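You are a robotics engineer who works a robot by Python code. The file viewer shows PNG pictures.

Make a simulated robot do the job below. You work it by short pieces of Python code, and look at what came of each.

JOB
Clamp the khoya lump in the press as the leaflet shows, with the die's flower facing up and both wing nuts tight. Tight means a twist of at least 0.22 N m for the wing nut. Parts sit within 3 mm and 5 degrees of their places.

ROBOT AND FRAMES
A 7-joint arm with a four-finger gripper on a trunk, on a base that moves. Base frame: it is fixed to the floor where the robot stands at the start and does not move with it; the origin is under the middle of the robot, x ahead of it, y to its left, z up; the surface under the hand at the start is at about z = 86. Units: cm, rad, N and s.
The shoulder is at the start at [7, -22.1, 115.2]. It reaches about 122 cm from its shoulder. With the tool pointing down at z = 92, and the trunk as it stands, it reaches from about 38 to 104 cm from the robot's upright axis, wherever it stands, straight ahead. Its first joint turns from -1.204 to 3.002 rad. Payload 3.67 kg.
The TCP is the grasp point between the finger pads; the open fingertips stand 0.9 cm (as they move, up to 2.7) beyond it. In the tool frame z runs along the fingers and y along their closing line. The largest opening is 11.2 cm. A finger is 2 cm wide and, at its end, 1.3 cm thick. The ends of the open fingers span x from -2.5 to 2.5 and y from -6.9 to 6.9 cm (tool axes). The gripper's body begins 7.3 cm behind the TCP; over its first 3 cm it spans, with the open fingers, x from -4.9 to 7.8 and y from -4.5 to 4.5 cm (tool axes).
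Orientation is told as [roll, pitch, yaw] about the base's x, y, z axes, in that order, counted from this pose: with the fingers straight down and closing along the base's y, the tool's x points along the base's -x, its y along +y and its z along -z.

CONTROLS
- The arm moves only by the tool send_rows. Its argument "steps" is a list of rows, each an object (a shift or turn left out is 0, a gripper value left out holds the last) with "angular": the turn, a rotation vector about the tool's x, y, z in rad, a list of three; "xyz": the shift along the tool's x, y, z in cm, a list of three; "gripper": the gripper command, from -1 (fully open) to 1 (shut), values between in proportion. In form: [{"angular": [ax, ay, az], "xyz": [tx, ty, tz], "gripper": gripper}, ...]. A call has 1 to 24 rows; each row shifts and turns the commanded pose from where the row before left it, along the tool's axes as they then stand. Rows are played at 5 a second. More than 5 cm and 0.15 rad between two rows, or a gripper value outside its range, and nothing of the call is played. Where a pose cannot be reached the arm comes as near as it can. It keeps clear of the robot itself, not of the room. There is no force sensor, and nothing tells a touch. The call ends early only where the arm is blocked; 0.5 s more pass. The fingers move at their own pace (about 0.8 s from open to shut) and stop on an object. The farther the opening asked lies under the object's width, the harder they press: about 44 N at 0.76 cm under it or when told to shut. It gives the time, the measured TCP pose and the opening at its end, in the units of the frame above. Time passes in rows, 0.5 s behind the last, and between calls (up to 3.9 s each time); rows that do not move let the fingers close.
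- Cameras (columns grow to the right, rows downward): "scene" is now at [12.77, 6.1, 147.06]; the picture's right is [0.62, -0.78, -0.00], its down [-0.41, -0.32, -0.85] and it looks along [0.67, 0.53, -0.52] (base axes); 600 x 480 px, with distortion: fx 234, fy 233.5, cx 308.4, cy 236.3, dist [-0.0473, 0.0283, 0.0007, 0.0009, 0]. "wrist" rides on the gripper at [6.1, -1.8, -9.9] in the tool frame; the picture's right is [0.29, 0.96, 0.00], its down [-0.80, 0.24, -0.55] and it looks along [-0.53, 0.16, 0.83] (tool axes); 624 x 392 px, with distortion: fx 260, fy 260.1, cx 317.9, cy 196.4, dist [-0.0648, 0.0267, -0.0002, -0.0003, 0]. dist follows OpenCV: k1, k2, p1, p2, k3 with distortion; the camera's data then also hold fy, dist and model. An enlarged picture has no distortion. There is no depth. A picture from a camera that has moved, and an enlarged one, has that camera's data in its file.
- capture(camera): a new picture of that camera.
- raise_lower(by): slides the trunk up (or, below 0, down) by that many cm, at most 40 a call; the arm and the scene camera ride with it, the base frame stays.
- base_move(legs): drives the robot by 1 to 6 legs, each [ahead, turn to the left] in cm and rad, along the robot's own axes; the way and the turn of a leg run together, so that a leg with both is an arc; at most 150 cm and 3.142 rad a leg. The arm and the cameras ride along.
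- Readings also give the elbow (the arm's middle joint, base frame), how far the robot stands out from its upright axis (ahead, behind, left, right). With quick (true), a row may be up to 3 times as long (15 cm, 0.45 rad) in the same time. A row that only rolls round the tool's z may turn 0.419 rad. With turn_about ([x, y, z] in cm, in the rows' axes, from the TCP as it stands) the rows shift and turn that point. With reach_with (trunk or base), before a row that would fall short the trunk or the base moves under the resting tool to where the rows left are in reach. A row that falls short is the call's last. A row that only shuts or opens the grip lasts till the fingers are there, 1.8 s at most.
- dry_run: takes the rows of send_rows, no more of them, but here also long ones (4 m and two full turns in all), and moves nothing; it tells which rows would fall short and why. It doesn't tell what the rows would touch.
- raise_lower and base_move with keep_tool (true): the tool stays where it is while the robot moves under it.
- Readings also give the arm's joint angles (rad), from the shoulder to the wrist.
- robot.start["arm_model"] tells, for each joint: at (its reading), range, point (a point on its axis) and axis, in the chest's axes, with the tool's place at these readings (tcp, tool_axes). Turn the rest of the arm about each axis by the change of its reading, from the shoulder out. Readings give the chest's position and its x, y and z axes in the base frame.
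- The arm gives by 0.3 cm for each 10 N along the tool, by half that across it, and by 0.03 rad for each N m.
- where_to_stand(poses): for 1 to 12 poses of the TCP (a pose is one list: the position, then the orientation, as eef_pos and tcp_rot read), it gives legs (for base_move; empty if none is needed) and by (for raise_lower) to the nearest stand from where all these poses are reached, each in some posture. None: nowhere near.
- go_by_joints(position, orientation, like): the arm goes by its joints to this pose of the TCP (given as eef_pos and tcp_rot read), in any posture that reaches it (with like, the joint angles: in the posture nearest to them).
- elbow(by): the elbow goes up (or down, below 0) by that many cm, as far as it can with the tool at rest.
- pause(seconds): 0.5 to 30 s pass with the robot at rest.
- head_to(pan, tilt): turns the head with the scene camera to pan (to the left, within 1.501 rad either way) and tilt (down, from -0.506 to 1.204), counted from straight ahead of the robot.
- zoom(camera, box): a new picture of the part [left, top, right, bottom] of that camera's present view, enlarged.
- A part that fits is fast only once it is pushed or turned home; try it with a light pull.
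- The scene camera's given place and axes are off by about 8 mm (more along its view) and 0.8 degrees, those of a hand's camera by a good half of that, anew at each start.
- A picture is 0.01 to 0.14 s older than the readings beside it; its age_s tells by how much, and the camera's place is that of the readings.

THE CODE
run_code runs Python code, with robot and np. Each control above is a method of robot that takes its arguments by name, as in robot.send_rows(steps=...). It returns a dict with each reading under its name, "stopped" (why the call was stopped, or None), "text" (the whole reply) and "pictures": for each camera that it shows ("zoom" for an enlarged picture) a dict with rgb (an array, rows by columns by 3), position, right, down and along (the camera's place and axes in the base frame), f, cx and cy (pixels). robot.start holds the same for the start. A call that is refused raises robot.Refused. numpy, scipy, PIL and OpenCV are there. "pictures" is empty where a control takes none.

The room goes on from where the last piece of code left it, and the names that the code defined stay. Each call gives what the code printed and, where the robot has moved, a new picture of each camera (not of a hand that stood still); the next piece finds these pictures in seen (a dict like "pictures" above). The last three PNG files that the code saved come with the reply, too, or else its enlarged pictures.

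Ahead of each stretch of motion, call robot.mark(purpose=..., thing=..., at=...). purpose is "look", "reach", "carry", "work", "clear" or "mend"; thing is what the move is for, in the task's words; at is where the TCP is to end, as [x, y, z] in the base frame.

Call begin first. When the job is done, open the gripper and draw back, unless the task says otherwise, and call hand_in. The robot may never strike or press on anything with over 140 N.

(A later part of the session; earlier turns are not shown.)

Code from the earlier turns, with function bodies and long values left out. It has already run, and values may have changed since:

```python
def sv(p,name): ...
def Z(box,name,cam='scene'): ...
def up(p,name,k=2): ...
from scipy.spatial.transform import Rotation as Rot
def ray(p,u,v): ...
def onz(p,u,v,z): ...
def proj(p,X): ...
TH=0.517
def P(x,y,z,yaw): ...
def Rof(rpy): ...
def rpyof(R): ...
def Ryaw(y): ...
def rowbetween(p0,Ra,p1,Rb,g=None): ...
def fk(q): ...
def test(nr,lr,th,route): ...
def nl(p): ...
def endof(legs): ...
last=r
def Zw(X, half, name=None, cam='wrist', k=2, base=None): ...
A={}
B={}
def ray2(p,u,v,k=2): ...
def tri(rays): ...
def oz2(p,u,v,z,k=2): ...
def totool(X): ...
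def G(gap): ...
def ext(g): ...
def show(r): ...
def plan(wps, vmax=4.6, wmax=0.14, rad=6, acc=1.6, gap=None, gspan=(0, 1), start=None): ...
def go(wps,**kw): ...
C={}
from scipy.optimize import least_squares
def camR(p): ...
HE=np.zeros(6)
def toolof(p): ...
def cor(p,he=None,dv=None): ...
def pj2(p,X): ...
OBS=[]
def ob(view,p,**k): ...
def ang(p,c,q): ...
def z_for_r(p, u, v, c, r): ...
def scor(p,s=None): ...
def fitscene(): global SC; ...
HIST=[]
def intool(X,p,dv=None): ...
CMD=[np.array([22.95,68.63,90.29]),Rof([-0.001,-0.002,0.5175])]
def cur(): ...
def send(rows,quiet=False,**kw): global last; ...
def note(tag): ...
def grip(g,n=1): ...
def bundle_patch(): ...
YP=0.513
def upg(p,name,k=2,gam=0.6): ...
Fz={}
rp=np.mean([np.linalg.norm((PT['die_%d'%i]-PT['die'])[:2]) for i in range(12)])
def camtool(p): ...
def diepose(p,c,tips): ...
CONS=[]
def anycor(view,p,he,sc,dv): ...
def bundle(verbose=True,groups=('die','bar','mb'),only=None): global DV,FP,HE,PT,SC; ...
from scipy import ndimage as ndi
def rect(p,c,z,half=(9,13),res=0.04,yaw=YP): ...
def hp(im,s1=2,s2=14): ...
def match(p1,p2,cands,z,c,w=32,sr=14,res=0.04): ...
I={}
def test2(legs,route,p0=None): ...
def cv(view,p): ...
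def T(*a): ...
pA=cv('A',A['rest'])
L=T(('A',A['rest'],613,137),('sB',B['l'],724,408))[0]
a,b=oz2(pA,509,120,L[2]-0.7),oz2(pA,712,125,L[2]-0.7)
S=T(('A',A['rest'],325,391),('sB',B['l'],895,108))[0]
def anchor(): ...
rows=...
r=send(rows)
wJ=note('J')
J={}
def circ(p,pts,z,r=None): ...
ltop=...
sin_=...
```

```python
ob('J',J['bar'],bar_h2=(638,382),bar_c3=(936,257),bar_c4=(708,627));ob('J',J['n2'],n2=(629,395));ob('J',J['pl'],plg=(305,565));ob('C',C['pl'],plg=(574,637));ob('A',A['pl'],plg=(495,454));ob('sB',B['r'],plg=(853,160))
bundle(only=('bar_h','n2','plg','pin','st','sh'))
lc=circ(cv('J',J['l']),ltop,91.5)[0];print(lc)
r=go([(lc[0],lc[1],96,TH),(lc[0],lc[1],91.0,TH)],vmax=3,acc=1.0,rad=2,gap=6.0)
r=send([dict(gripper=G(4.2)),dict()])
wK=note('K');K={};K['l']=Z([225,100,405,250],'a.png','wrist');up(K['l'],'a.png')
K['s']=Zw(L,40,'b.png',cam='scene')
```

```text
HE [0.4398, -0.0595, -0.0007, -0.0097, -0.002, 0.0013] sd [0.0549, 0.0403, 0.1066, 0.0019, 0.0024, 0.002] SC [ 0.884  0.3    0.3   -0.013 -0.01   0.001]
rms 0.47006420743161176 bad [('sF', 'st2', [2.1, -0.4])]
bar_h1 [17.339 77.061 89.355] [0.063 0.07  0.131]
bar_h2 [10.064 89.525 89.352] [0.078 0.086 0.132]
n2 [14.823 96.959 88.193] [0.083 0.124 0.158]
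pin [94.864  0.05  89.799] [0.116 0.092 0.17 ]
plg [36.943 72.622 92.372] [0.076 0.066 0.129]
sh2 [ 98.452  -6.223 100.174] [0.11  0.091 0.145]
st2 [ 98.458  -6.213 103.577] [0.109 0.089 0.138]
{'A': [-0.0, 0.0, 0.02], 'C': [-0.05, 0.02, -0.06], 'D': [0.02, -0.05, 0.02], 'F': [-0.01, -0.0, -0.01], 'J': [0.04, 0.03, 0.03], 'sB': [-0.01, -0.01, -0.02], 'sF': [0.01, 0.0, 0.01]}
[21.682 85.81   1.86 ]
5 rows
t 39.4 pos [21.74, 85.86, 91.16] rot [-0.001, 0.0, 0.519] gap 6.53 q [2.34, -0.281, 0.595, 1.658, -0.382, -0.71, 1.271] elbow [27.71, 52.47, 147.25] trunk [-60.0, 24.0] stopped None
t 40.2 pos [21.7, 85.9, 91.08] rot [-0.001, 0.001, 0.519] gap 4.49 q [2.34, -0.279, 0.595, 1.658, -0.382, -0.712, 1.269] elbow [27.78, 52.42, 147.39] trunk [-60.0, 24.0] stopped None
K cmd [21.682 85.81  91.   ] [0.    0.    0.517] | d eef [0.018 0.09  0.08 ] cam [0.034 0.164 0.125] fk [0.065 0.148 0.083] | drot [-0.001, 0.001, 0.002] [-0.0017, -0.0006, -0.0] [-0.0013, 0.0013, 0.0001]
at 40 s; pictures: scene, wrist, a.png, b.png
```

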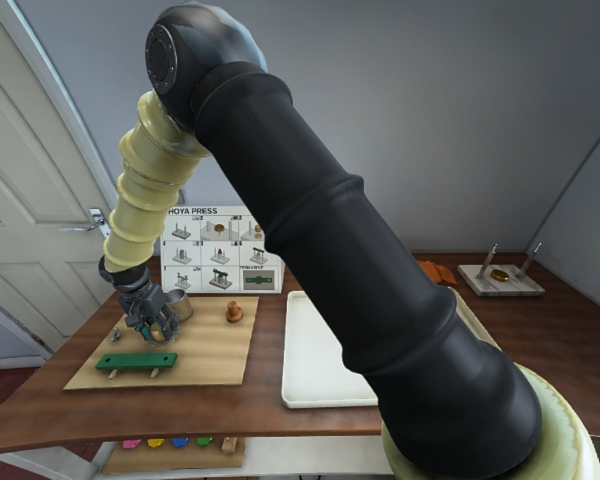

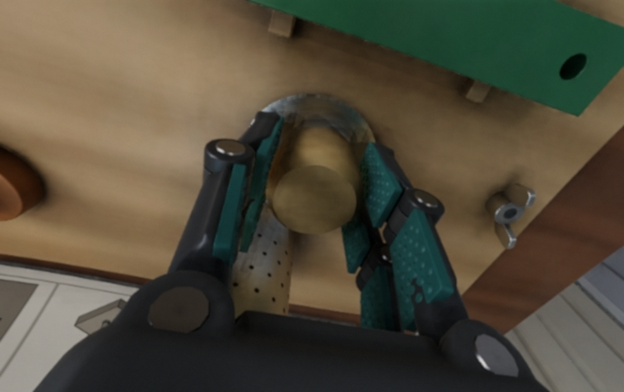

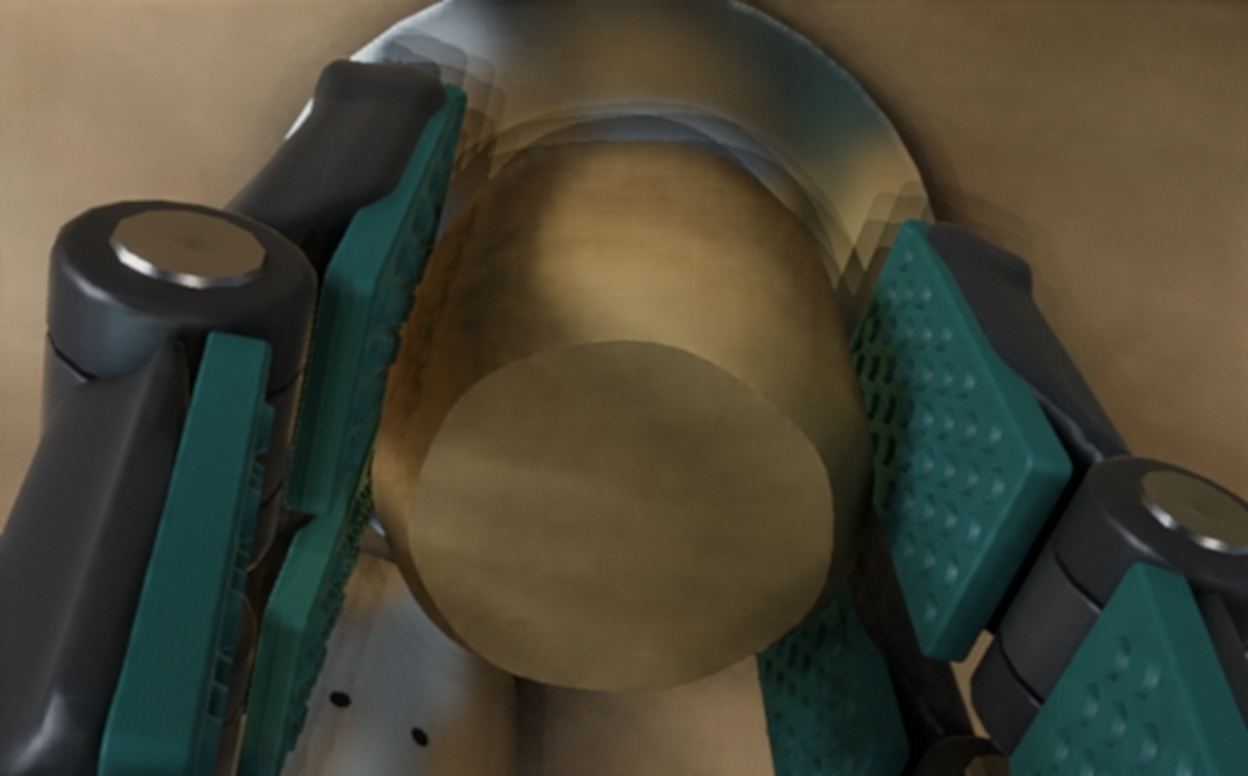

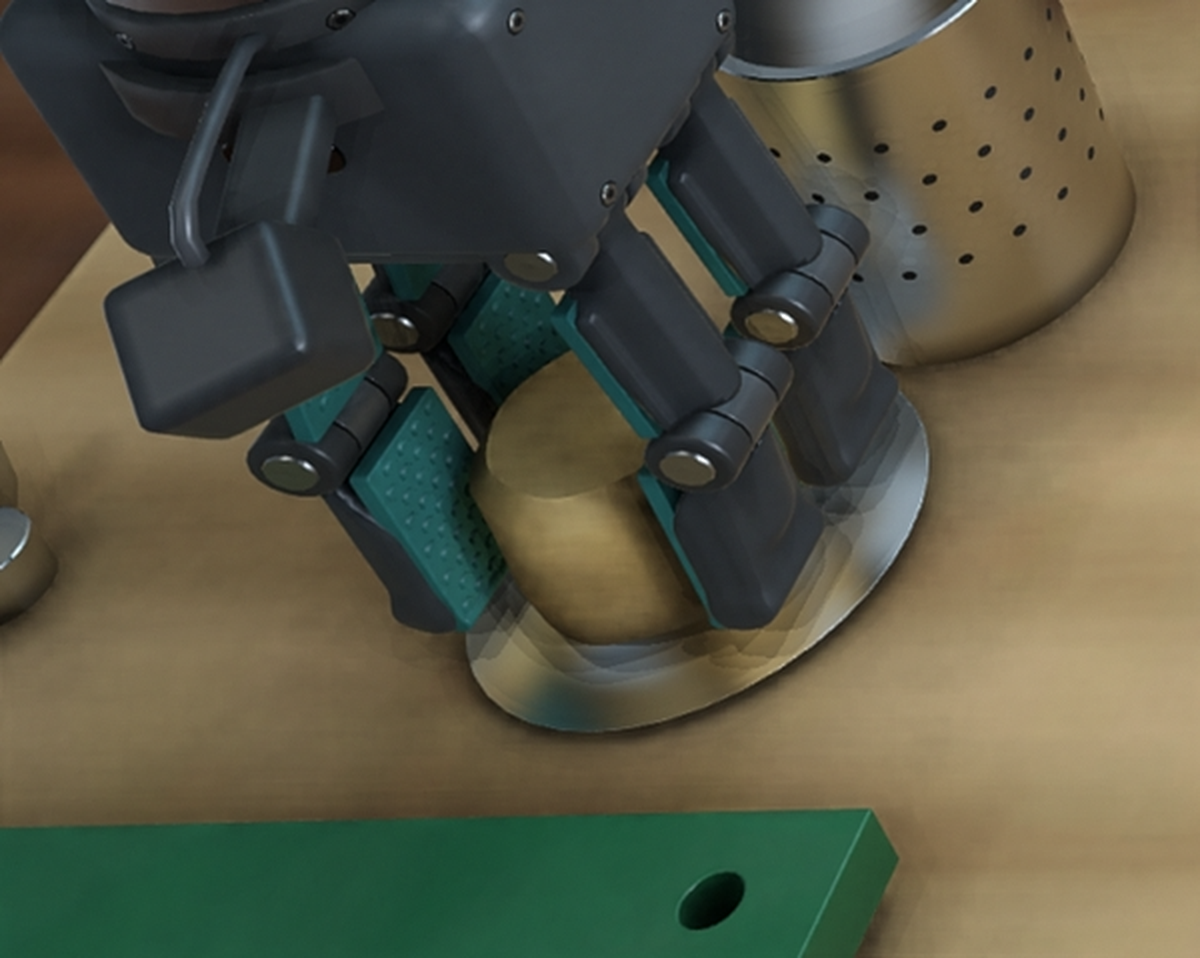

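```python
def plan2(wps,gap=None,at=0.0,**kw):
    rows=plan(wps,**kw)
    if gap is not None: rows[min(int(at*len(rows)),len(rows)-1)]['gripper']=G(gap)
    return rows
def go(wps,**kw):
    rows=plan2(wps,**kw);print(len(rows),'rows');return send(rows)
def bmove(legs,**kw):
    global last
    b0=np.array(last['robot x, y, heading']);r=robot.base_move(legs=legs,**kw);last=r;show(r);print(r['robot x, y, heading'],r['chest axes'])
    if not kw.get('keep_tool'):
        b1=np.array(r['robot x, y, heading']);Rz=Rot.from_euler('z',b1[2]-b0[2]).as_matrix()
        CMD[0]=np.r_[b1[:2],0]+Rz@(CMD[0]-np.r_[b0[:2],0]);CMD[1]=Rz@CMD[1]
    return r
ltopK=[(630,340),(720,366),(800,430),(832,510),(822,590),(760,655),(680,687),(600,690),(510,672),(440,615),(410,520),(430,440),(490,378),(560,348)]
zt=intool(np.array([21.68,85.8,91.5]),wK)[2];print('top in tool z',zt,circ(camtool(K['l']),ltopK,zt))
robot.mark(purpose='carry',thing='khoya lump',at=[94.85,0.1,94])
r=go([(21.68,85.81,101,TH),(38,62,109,TH+0.25)],rad=4,acc=1.0)
r=bmove([[3,-0.32]])
wL=note('L');Lz={};Lz['l']=Z([225,100,405,250],'a.png','wrist');up(Lz['l'],'a.png')
```

```text
top in tool z -0.3746480912947085 (array([ 0.024, -0.005,  1.878]), np.float64(0.027714800494585037))
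13 rows
t 44.0 pos [38.14, 61.93, 109.09] rot [0.003, -0.003, 0.761] gap 4.49 q [2.73, 0.262, 0.515, 2.112, -0.564, -0.855, 0.918] elbow [40.37, 23.83, 160.34] trunk [-60.0, 24.0] stopped None
t 45.9 pos [50.62, 48.38, 108.98] rot [0.001, 0.001, 0.439] gap 4.49 q [2.728, 0.26, 0.515, 2.112, -0.562, -0.853, 0.918] elbow [40.81, 11.28, 160.02] trunk [-59.9, 24.1] stopped None
[-2.73, 24.09, 0.558] [[0.8472, 0.5313, -0.0003], [-0.5313, 0.8472, 0.0001], [0.0003, 0.0001, 1.0]]
L cmd [ 50.983  48.24  109.   ] [0.    0.    0.441] | d eef [-0.363  0.14  -0.02 ] cam [-0.27   0.152  0.012] fk [-0.081  0.084 -0.013] | drot [0.001, 0.001, -0.002] [0.002, -0.0022, -0.0009] [0.0018, -0.0002, -0.0013]
at 46 s; pictures: scene, wrist, a.png
```

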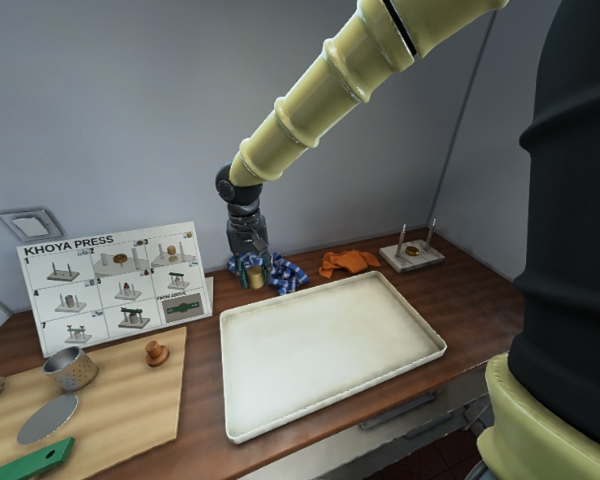

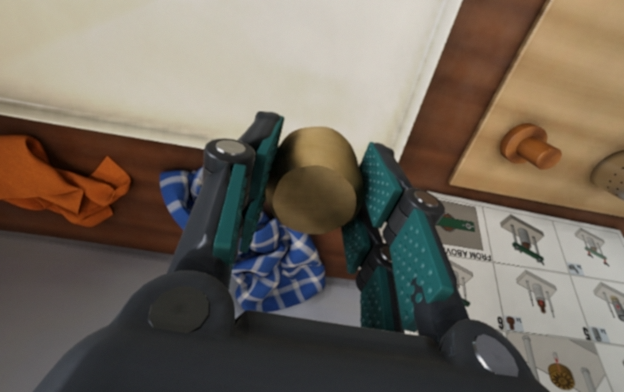

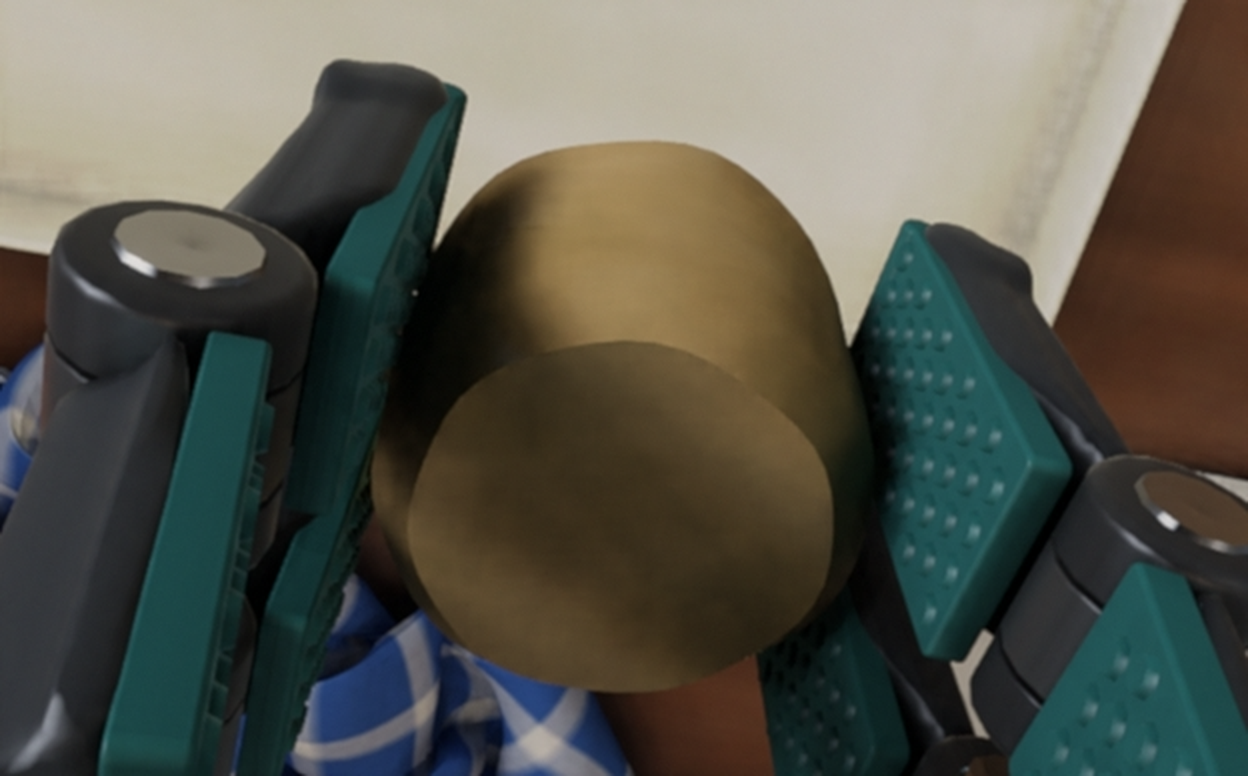

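```python
anchor()
r=go([(94.85,0.1,110.5,YP),(94.85,0.1,101.3,YP)],rad=3.5,acc=1.2)
print(r['chest axes'],r['stands out']);wM=note('M')
M={};M['die']=Zw(PT['pin'],70,None,base=cor(wM));upg(M['die'],'a.png')
M['s']=Zw(PT['pin']+[0,0,6],45,None,cam='scene');upg(M['s'],'b.png')
M['pr']=Z([120,0,480,226],'c.png','wrist');upg(M['pr'],'c.png')
```

```text
19 rows
t 50.1 pos [94.87, -0.11, 101.14] rot [0.001, 0.0, 0.512] gap 4.42 q [2.625, 0.934, 0.028, 1.424, -0.888, -1.168, -0.061] elbow [52.68, -16.82, 140.3] trunk [-59.9, 24.1] stopped None
[[0.8472, 0.5313, -0.0002], [-0.5313, 0.8472, 0.004], [0.0023, -0.0032, 1.0]] [75.3, 28.0, 30.0, 77.0]
M cmd [ 94.85   0.1  101.3 ] [0.    0.    0.513] | d eef [ 0.02 -0.21 -0.16] cam [-0.164 -0.387 -0.145] fk [-0.128 -0.21  -0.121] | drot [0.001, 0.0, -0.001] [0.0023, 0.0006, -0.0027] [0.0029, 0.002, -0.0017]
at 50 s; pictures: scene, wrist, a.png, b.png, c.png
```

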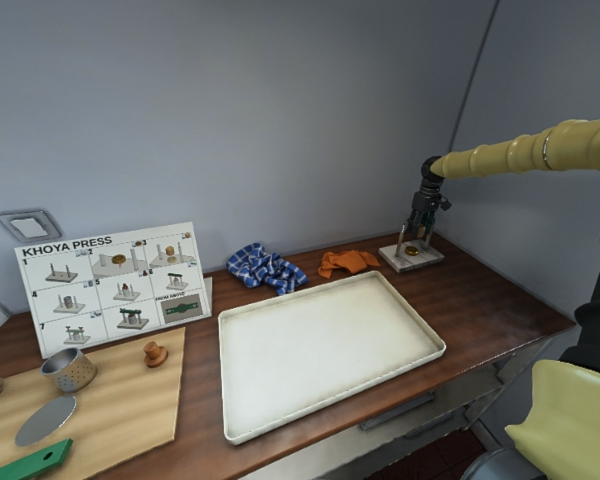

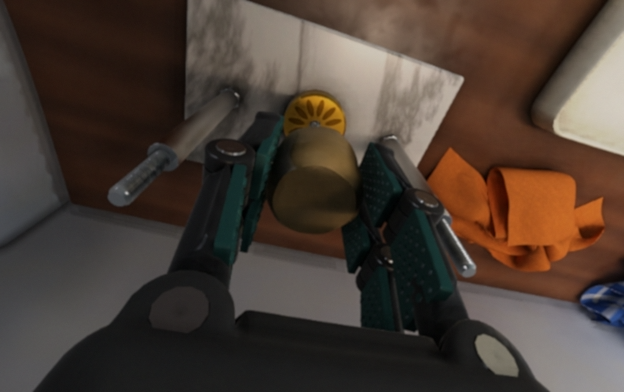

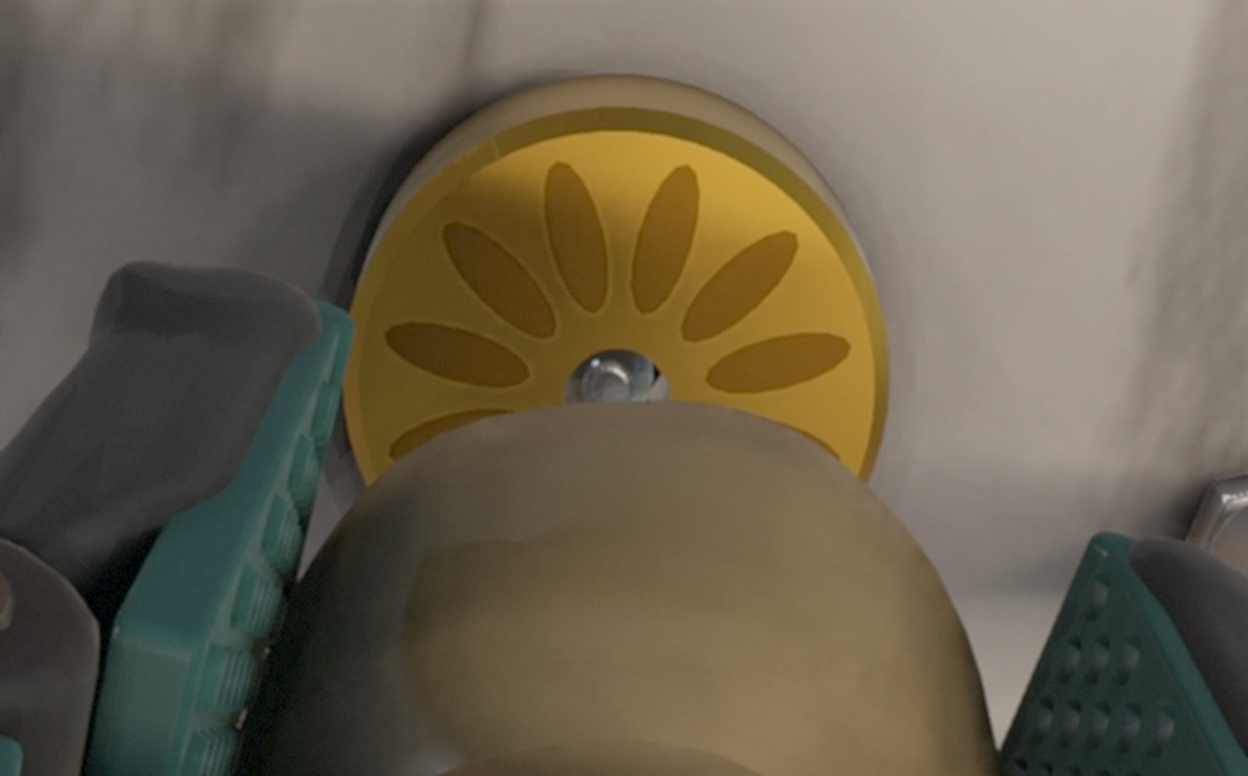

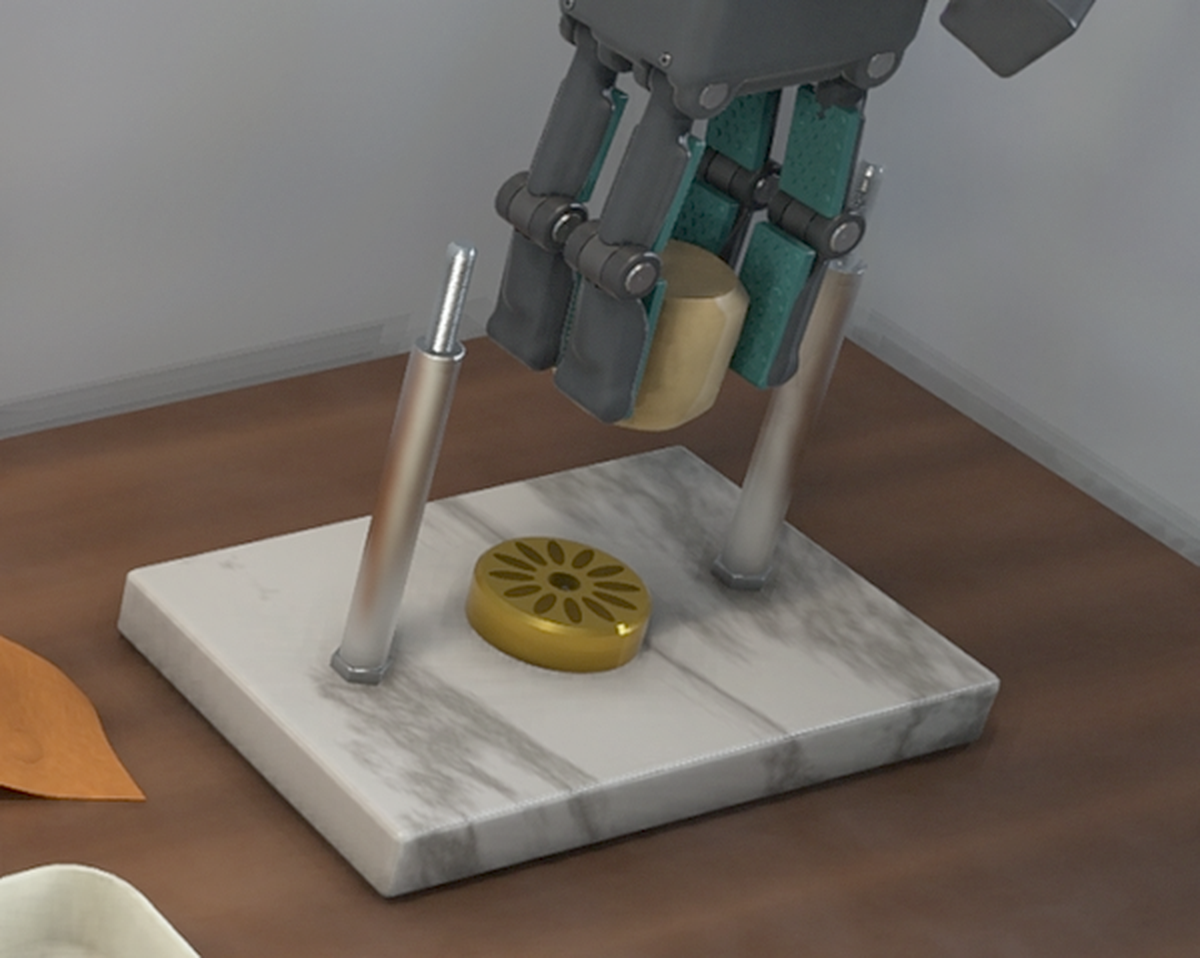

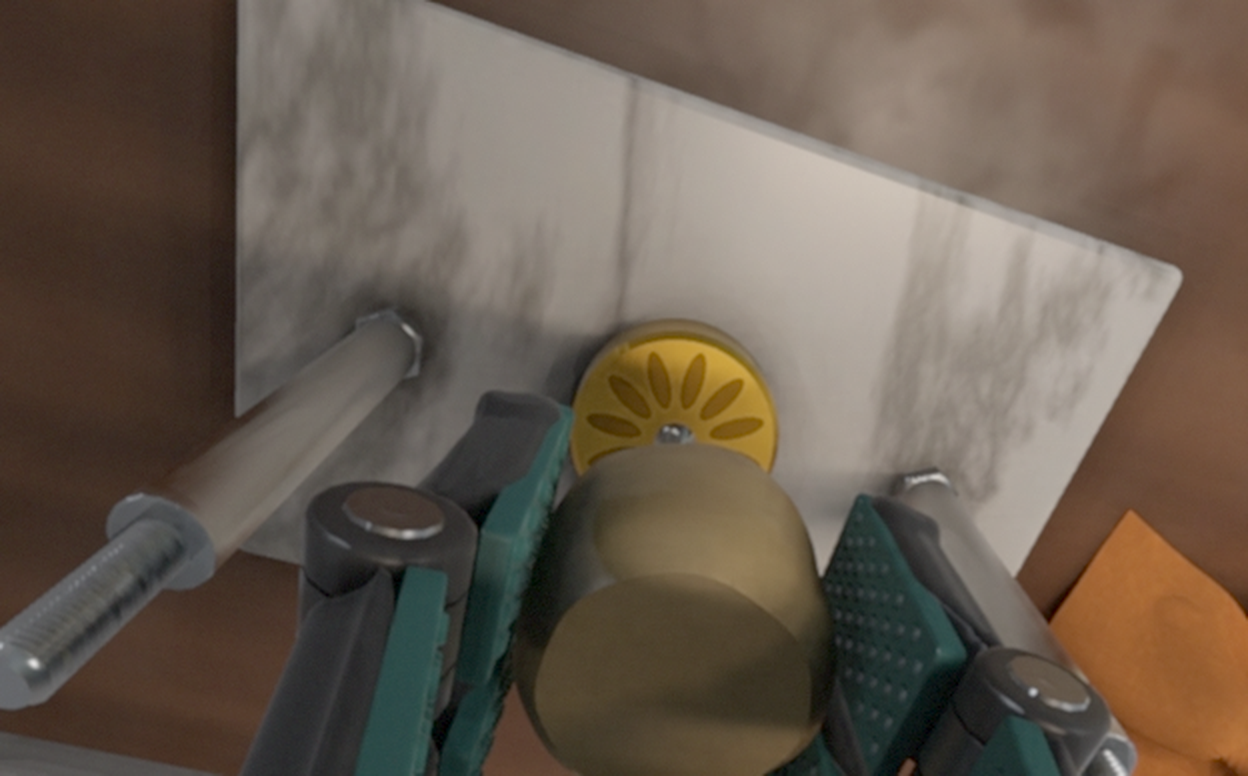

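```python
M['l']=Z([225,100,405,250],'a.png','wrist');up(M['l'],'a.png')
M['st1']=Z([430,215,510,285],'b.png','wrist');upg(M['st1'],'b.png')
M['st2']=Z([100,135,200,210],'c.png','wrist');upg(M['st2'],'c.png')
tipsM=[(386,332),(447,225),(558,162),(688,166),(795,235),(850,347)]
for z in (90.0,90.1,90.2): print(z,circ(cor(M['die']),tipsM,z),circ(cor(M['die']),tipsM,z,rp))
dcM=np.r_[circ(cor(M['die']),tipsM,90.1,rp)[0][:2],90.1];print('die in tool',intool(dcM,wM),'pin',oz2(cor(M['die']),606,382,89.8))
q=scor(M['s']);print(pj2(q,dcM),pj2(q,PT['st2']),pj2(q,PT['mb_c1']))
pt,Rt=toolof(wM)
for z in (3.6,4.0,4.4):
    a=np.linspace(0,6.28,60);X=pt+np.c_[1.87*np.cos(a),1.87*np.sin(a),np.full(60,z)]@Rt.T;uv=pj2(q,X);print(z,uv[uv[:,1].argmax()])
X=pt+np.c_[1.87*np.cos(a),1.87*np.sin(a),np.full(60,-0.375)]@Rt.T;uv=pj2(q,X);print('top',uv[uv[:,1].argmax()],uv[uv[:,0].argmax()])
```

```text
90.0 (array([94.923,  0.006,  2.262]), np.float64(0.0011530214857750024)) (array([94.898, -0.018,  2.   ]), np.float64(0.009999089458457781))
90.1 (array([94.899, -0.019,  2.251]), np.float64(0.001147549373371564)) (array([94.885, -0.033,  2.   ]), np.float64(0.005989117144484336))
90.2 (array([94.875, -0.043,  2.24 ]), np.float64(0.0011420772609700822)) (array([94.871, -0.047,  2.   ]), np.float64(0.0021716026568978034))
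die in tool [-0.304  0.1   11.055] pin [94.91  -0.157 89.8  ]
[[566.158 581.605]] [[872.996 160.276]] [[399.411 835.804]]
3.6 [660.209 417.552]
4.0 [656.777 429.027]
4.4 [653.362 440.446]
top [695.24  300.407] [738.596 279.446]
at 50 s; pictures: a.png, b.png, c.png
```

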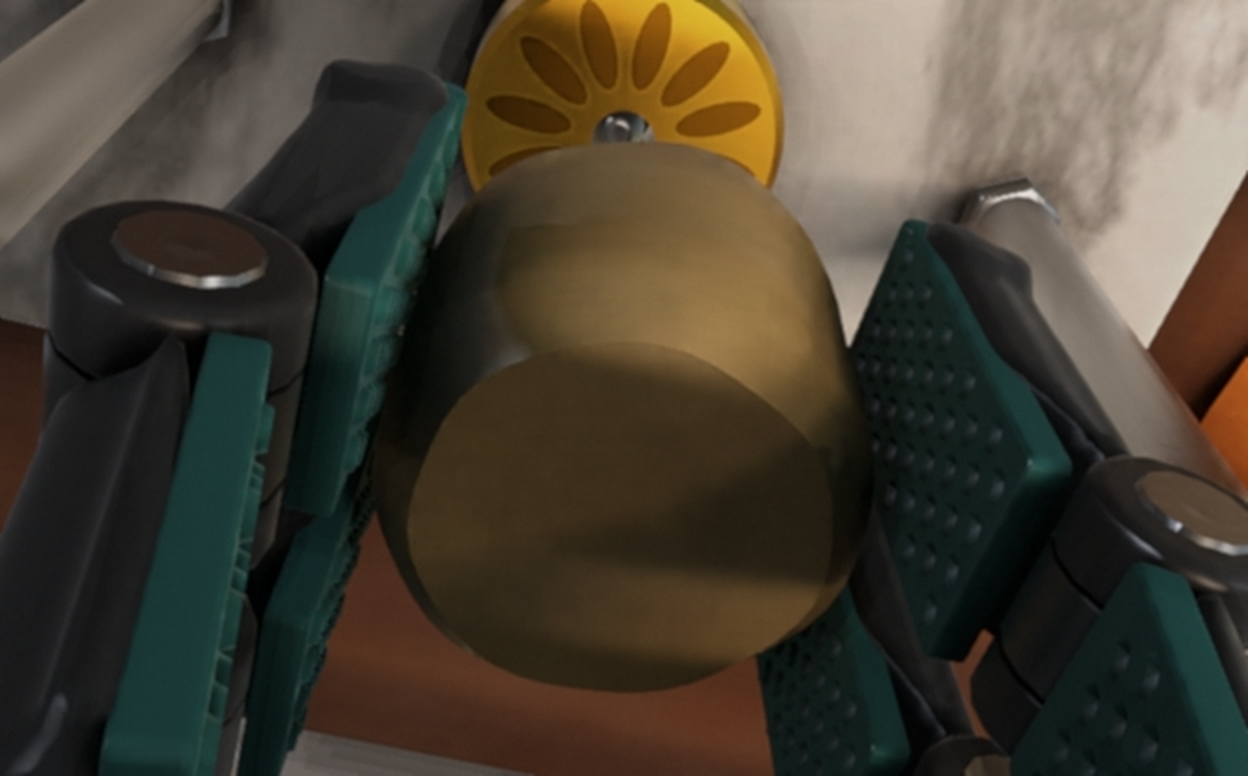

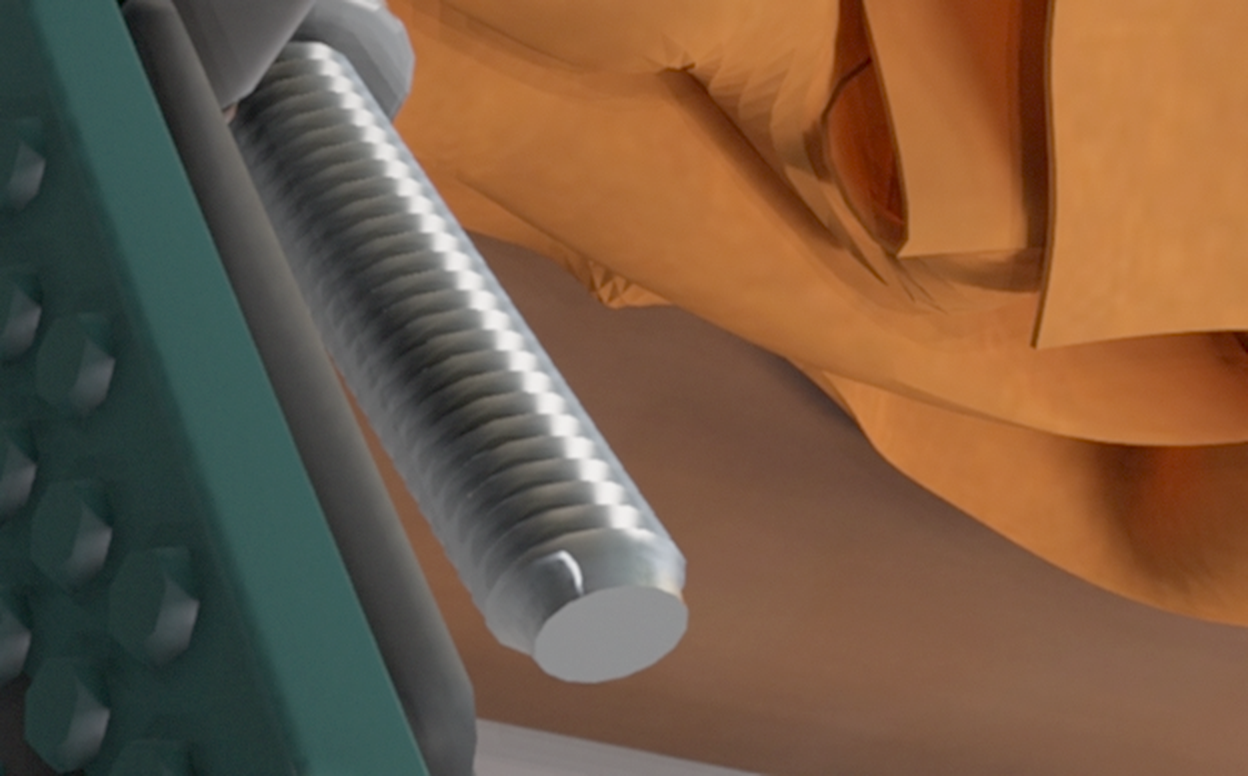

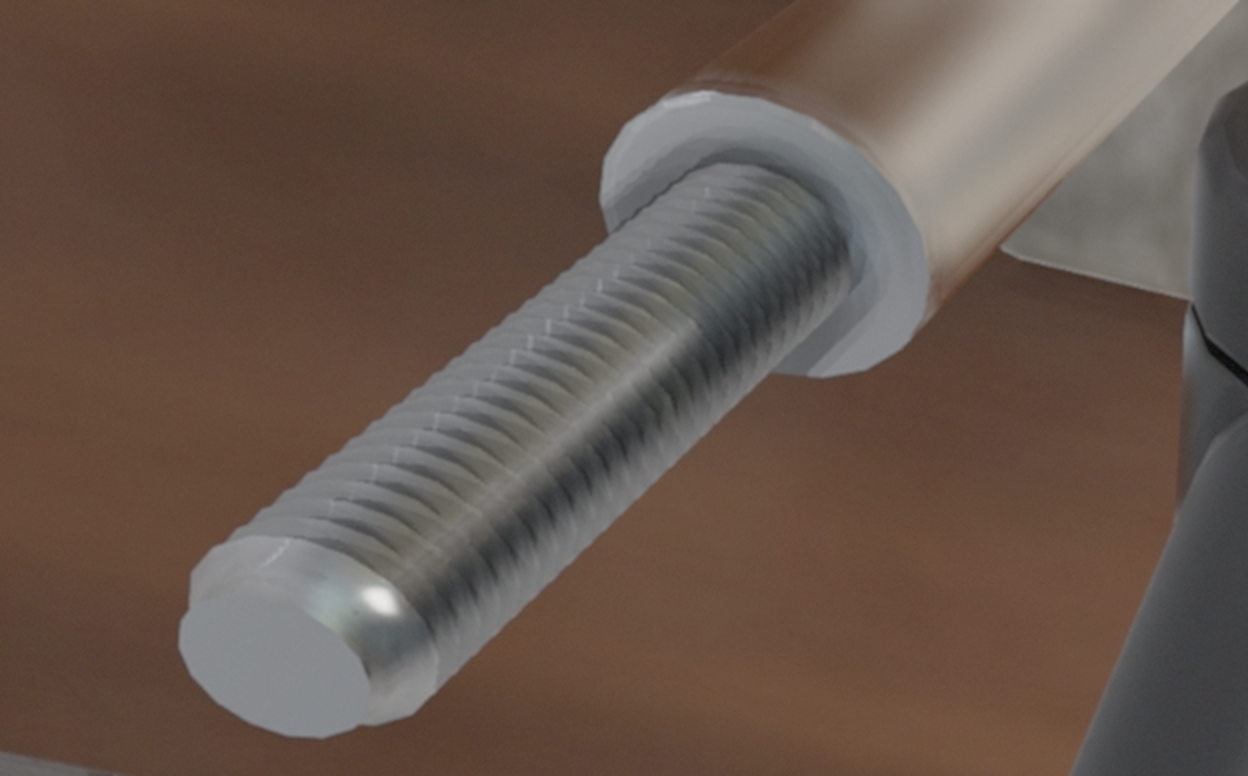

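```python
ob('M',M['st1'],st1=(611,633));ob('M',M['st2'],st2=(275,665),sh2=(765,234));ob('M',M['die'],pin=(606,382));ob('M',M['pr'],mb_c1=(1181,273))
ob('sM',M['s'],st1=(462,247),st2=(871,165),mb_c1=(403,838),mb_c2=(999,682),mb_c3=(680,446));ob('sF',Fz['sp'],st1=(532,41))
CONS.append(lambda P:[(P['st1'][2]-P['st2'][2])/0.015]+list(((P['st1']+P['st2'])/2-P['pin'])[:2]/0.02))
bundle(only=('pin','st','sh','mb'))
d=CMD[1]@np.array([-0.32,0.06,0]);c=CMD[0]+d
r=go([(c[0],c[1],c[2]-2,YP),(c[0],c[1],c[2]-6.85,YP)],vmax=1.6,acc=0.4,rad=1)
print(r['chest axes']);wN=note('N')
N={};N['l']=Z([225,80,405,250],'a.png','wrist');upg(N['l'],'a.png')
N['s']=Zw(PT['pin']+[0,0,2],25,None,cam='scene');upg(N['s'],'b.png')
```

```text
HE [0.4535, -0.0608, 0.0125, -0.0101, -0.0034, 0.0016] sd [0.0531, 0.036, 0.1048, 0.0016, 0.0017, 0.0018] SC [ 0.825  0.35   0.187 -0.011 -0.009  0.002]
rms 0.4945243877477798 bad []
mb_c1 [83.558  6.022 88.515] [0.074 0.078 0.132]
mb_c2 [ 94.228 -12.861  88.525] [0.09  0.092 0.134]
mb_c3 [106.265  -6.155  88.526] [0.115 0.094 0.135]
pin [94.913 -0.033 89.765] [0.073 0.077 0.139]
sh2 [ 98.462  -6.309 100.202] [0.079 0.078 0.124]
st1 [ 91.357   6.278 103.615] [0.067 0.077 0.119]
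st2 [ 98.467  -6.302 103.61 ] [0.078 0.078 0.119]
{'A': [-0.01, -0.01, 0.02], 'C': [-0.06, 0.02, -0.06], 'D': [0.03, -0.04, 0.02], 'F': [0.01, -0.09, -0.01], 'J': [0.04, 0.03, 0.05], 'M': [-0.02, 0.09, -0.02], 'sB': [-0.0, -0.01, -0.04], 'sF': [0.01, -0.01, 0.02], 'sM': [-0.01, 0.01, 0.02]}
8 rows
t 52.7 pos [95.0, 0.33, 94.34] rot [0.002, 0.0, 0.512] gap 4.42 q [2.515, 0.963, 0.059, 1.422, -0.913, -1.079, -0.052] elbow [54.86, -16.57, 137.21] trunk [-59.9, 24.1] stopped None
[[0.8471, 0.5314, -0.0003], [-0.5314, 0.8471, 0.0011], [0.0008, -0.0007, 1.0]]
N cmd [95.099  0.309 94.45 ] [0.    0.    0.513] | d eef [-0.099  0.021 -0.11 ] cam [-0.052 -0.194 -0.103] fk [-0.087 -0.225 -0.16 ] | drot [0.002, 0.0, -0.001] [0.0012, 0.0, -0.003] [0.0017, -0.0004, -0.0016]
at 53 s; pictures: scene, wrist, a.png, b.png
```

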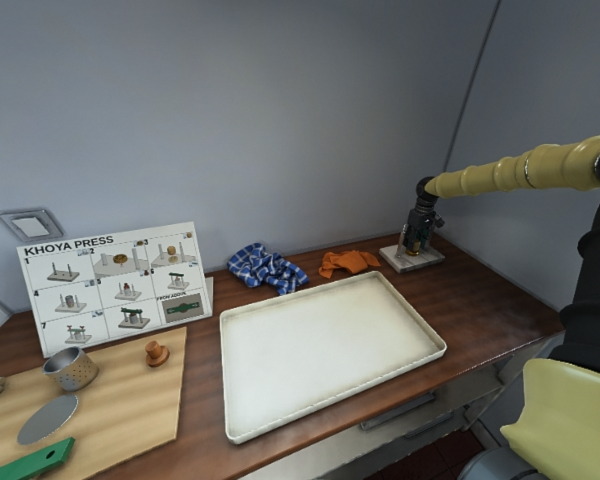

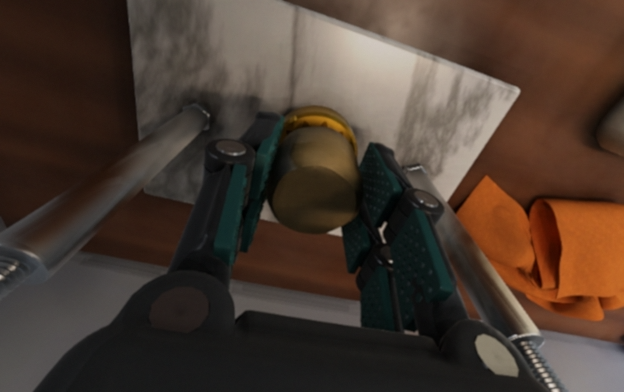

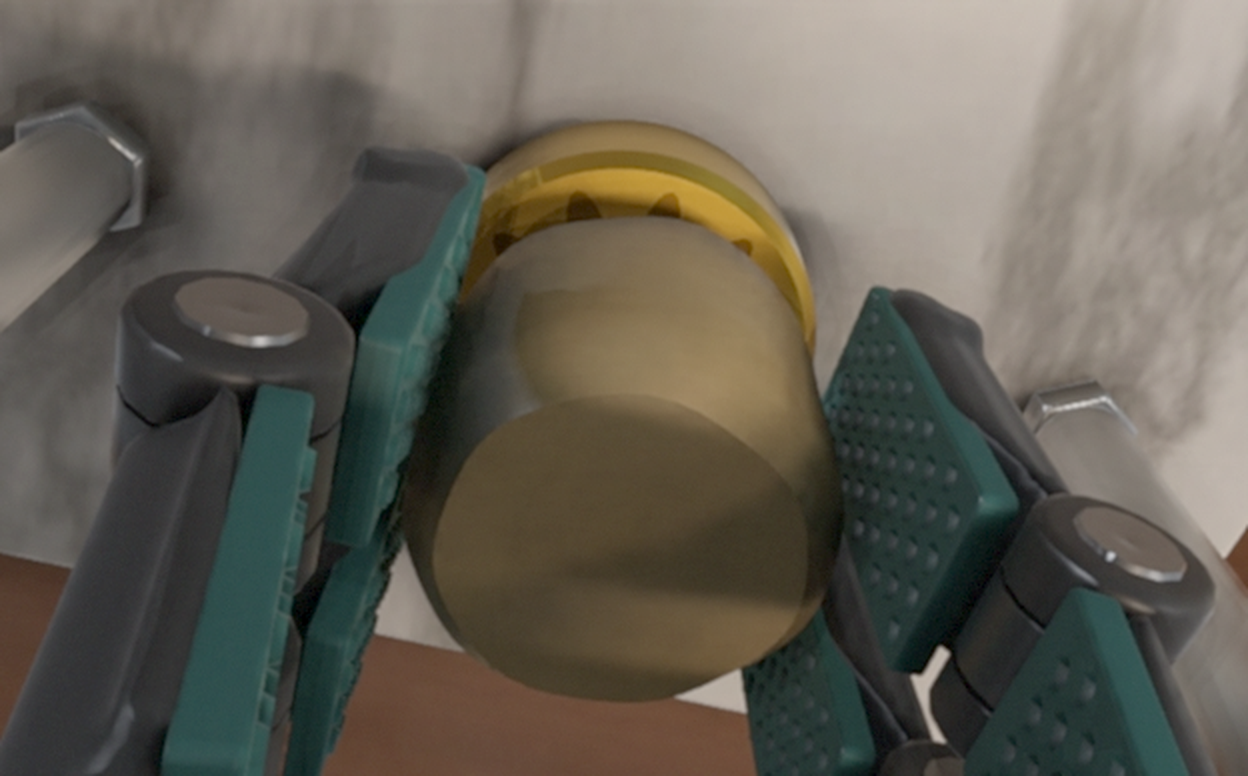

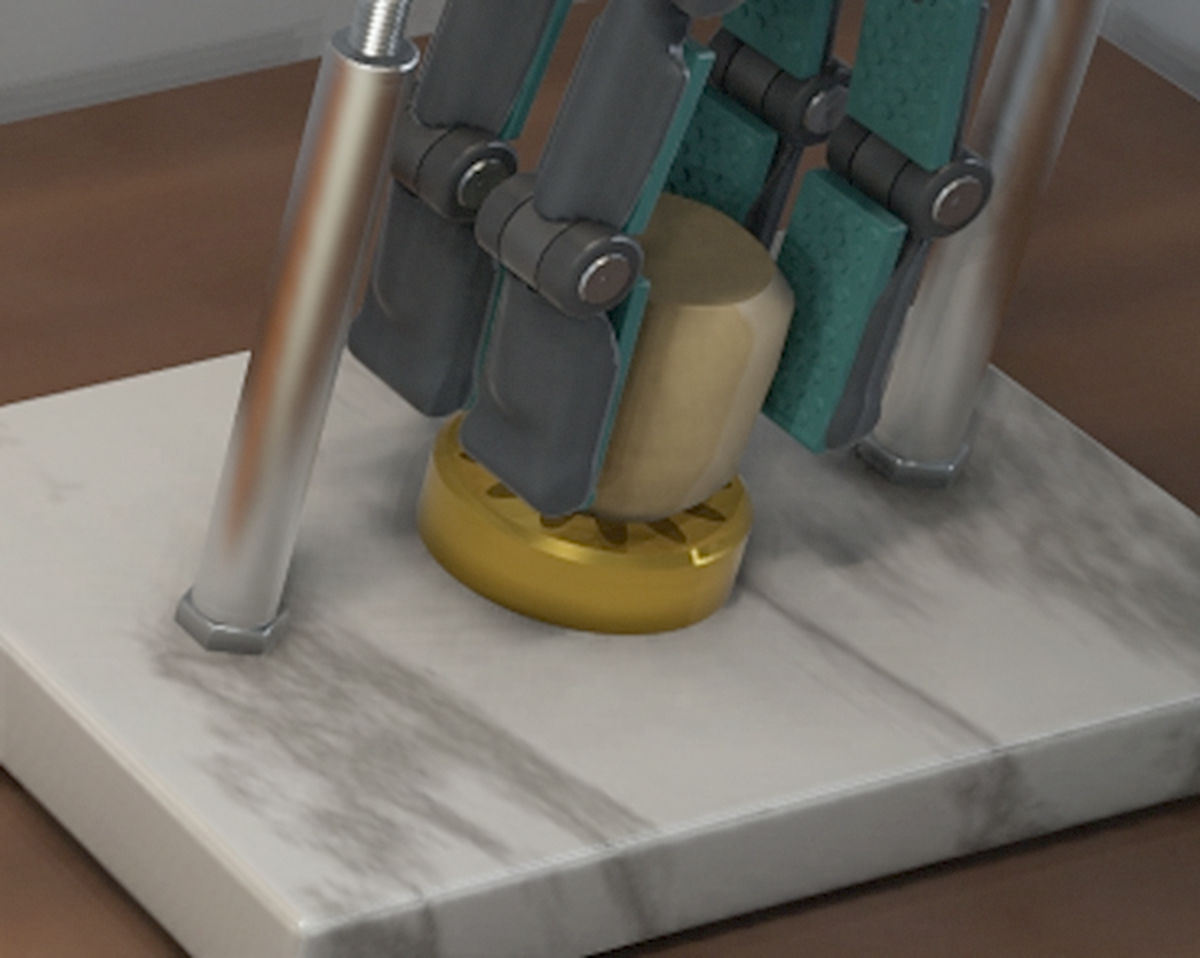

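```python
def refine_edge(p,pts,c,half=8,k=2,sign=0,chan=None):
    # move rough points (2x px) along the line from c to the strongest gradient
    g=ndi.gaussian_filter(p['rgb'].astype(float),(0.8,0.8,0));out=[]
    for u,v in pts:
        q=(np.array([u,v])+0.5)/k-0.5;cc=(np.array(c)+0.5)/k-0.5;d=(q-cc)/np.linalg.norm(q-cc);t=np.arange(-half/k,half/k+.01,0.1)
        xy=q+t[:,None]*d;val=np.stack([ndi.map_coordinates(g[...,i],[xy[:,1],xy[:,0]],order=3) for i in range(3)],1) if 0 else np.stack([ndi.map_coordinates(g[...,i],[xy[:,1],xy[:,0]],order=1) for i in range(3)],1)
        gr=np.gradient(ndi.gaussian_filter1d(val,4,axis=0),axis=0);m=np.linalg.norm(gr,axis=1) if sign==0 else sign*gr.sum(1)
        out.append((xy[m.argmax()]+0.5)*k-0.5)
    return np.array(out)
q=camtool(N['l'])
tips=[(577,193),(672,195),(750,241),(495,238)]
edge=refine_edge(N['l'],[(630,168),(580,174),(670,174),(700,187),(735,209),(760,232),(780,259),(795,286)],(630,340),half=5,sign=-1)
for z in (4.0,4.15,4.3,4.45): print(z,circ(q,tips,z,rp),circ(q,edge,z,2.405),circ(q,edge,z))
print(circ(camtool(M['l']),[(630,342),(720,367),(800,431),(832,512),(822,590),(760,656),(680,688),(600,690),(510,672),(440,615),(410,520),(430,441),(490,379),(560,350)],-0.375))
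qs=scor(N['s']);print(pj2(qs,np.array([94.9,0.05,90.1])))
```

```text
4.0 (array([ 0.18 , -0.054,  2.   ]), np.float64(0.000328433603983067)) (array([ 0.23 , -0.161,  2.   ]), np.float64(0.02780274546767075)) (array([ 0.44 , -0.112,  2.21 ]), np.float64(0.019979201091182265))
4.15 (array([ 0.138, -0.042,  2.   ]), np.float64(0.0036992264367019826)) (array([ 0.189, -0.136,  2.   ]), np.float64(0.026505535203148925)) (array([ 0.374, -0.093,  2.234]), np.float64(0.020194760659047926))
4.3 (array([ 0.096, -0.03 ,  2.   ]), np.float64(0.0073490286638710715)) (array([ 0.149, -0.111,  2.   ]), np.float64(0.025297742888007402)) (array([ 0.308, -0.074,  2.257]), np.float64(0.020410320226913747))
4.45 (array([ 0.055, -0.018,  2.   ]), np.float64(0.01108590623044472)) (array([ 0.109, -0.086,  2.   ]), np.float64(0.024207541123507533)) (array([ 0.242, -0.055,  2.281]), np.float64(0.02062587979477936))
(array([ 0.018, -0.002,  1.876]), np.float64(0.026894100395915225))
[[585.251 472.603]]
at 53 s; pictures: none, as the robot has not moved
```

```python
rows=[dict(xyz=[0.09,-0.04,0.03]),dict(xyz=[0,0,0.08]),dict()]
r=send(rows);print(r['chest axes'])
robot.mark(purpose='clear',thing='khoya lump',at=[95,0.2,111])
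r=send([dict(gripper=G(6.2))]+plan([(CMD[0][0],CMD[0][1],104,YP)],vmax=4,acc=1.3));print(r['chest axes'])
wO=note('O');O={};O['l']=Zw(PT['pin']+[0,0,3],70,None,base=cor(wO));upg(O['l'],'a.png')
O['s']=Zw(PT['pin']+[0,0,2],25,None,cam='scene');upg(O['s'],'b.png')
rows=plan2([(CMD[0][0],CMD[0][1],111,YP),(55,48,110,TH),(29.25,87.27,107,TH),(29.25,87.27,103,TH)],rad=4,vmax=4.95,acc=2.5,gap=8.0,at=0.3)
print(len(rows),robot.dry_run(steps=rows[:24])['text'])
```

```text
t 53.5 pos [94.95, 0.21, 94.28] rot [0.002, 0.0, 0.512] gap 4.42 q [2.517, 0.963, 0.058, 1.424, -0.913, -1.079, -0.052] elbow [54.86, -16.57, 137.21] trunk [-59.9, 24.1] stopped None
[[0.8471, 0.5314, -0.0004], [-0.5314, 0.8471, 0.001], [0.0009, -0.0006, 1.0]]
t 55.4 pos [95.0, -0.01, 103.92] rot [0.002, 0.0, 0.512] gap 6.22 q [2.641, 0.925, 0.037, 1.398, -0.873, -1.208, -0.077] elbow [52.5, -16.54, 140.99] trunk [-59.9, 24.1] stopped None
[[0.8471, 0.5314, -0.0003], [-0.5314, 0.8471, 0.0009], [0.0008, -0.0006, 1.0]]
O cmd [ 95.041   0.23  104.   ] [0.    0.    0.513] | d eef [-0.041 -0.24  -0.08 ] cam [-0.047 -0.151 -0.059] fk [-0.115 -0.234 -0.199] | drot [0.002, 0.0, -0.001] [0.0054, -0.001, -0.0023] [0.0038, 0.0015, -0.0006]
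25 every row is in reach
at 55 s; pictures: scene, wrist, a.png, b.png
```

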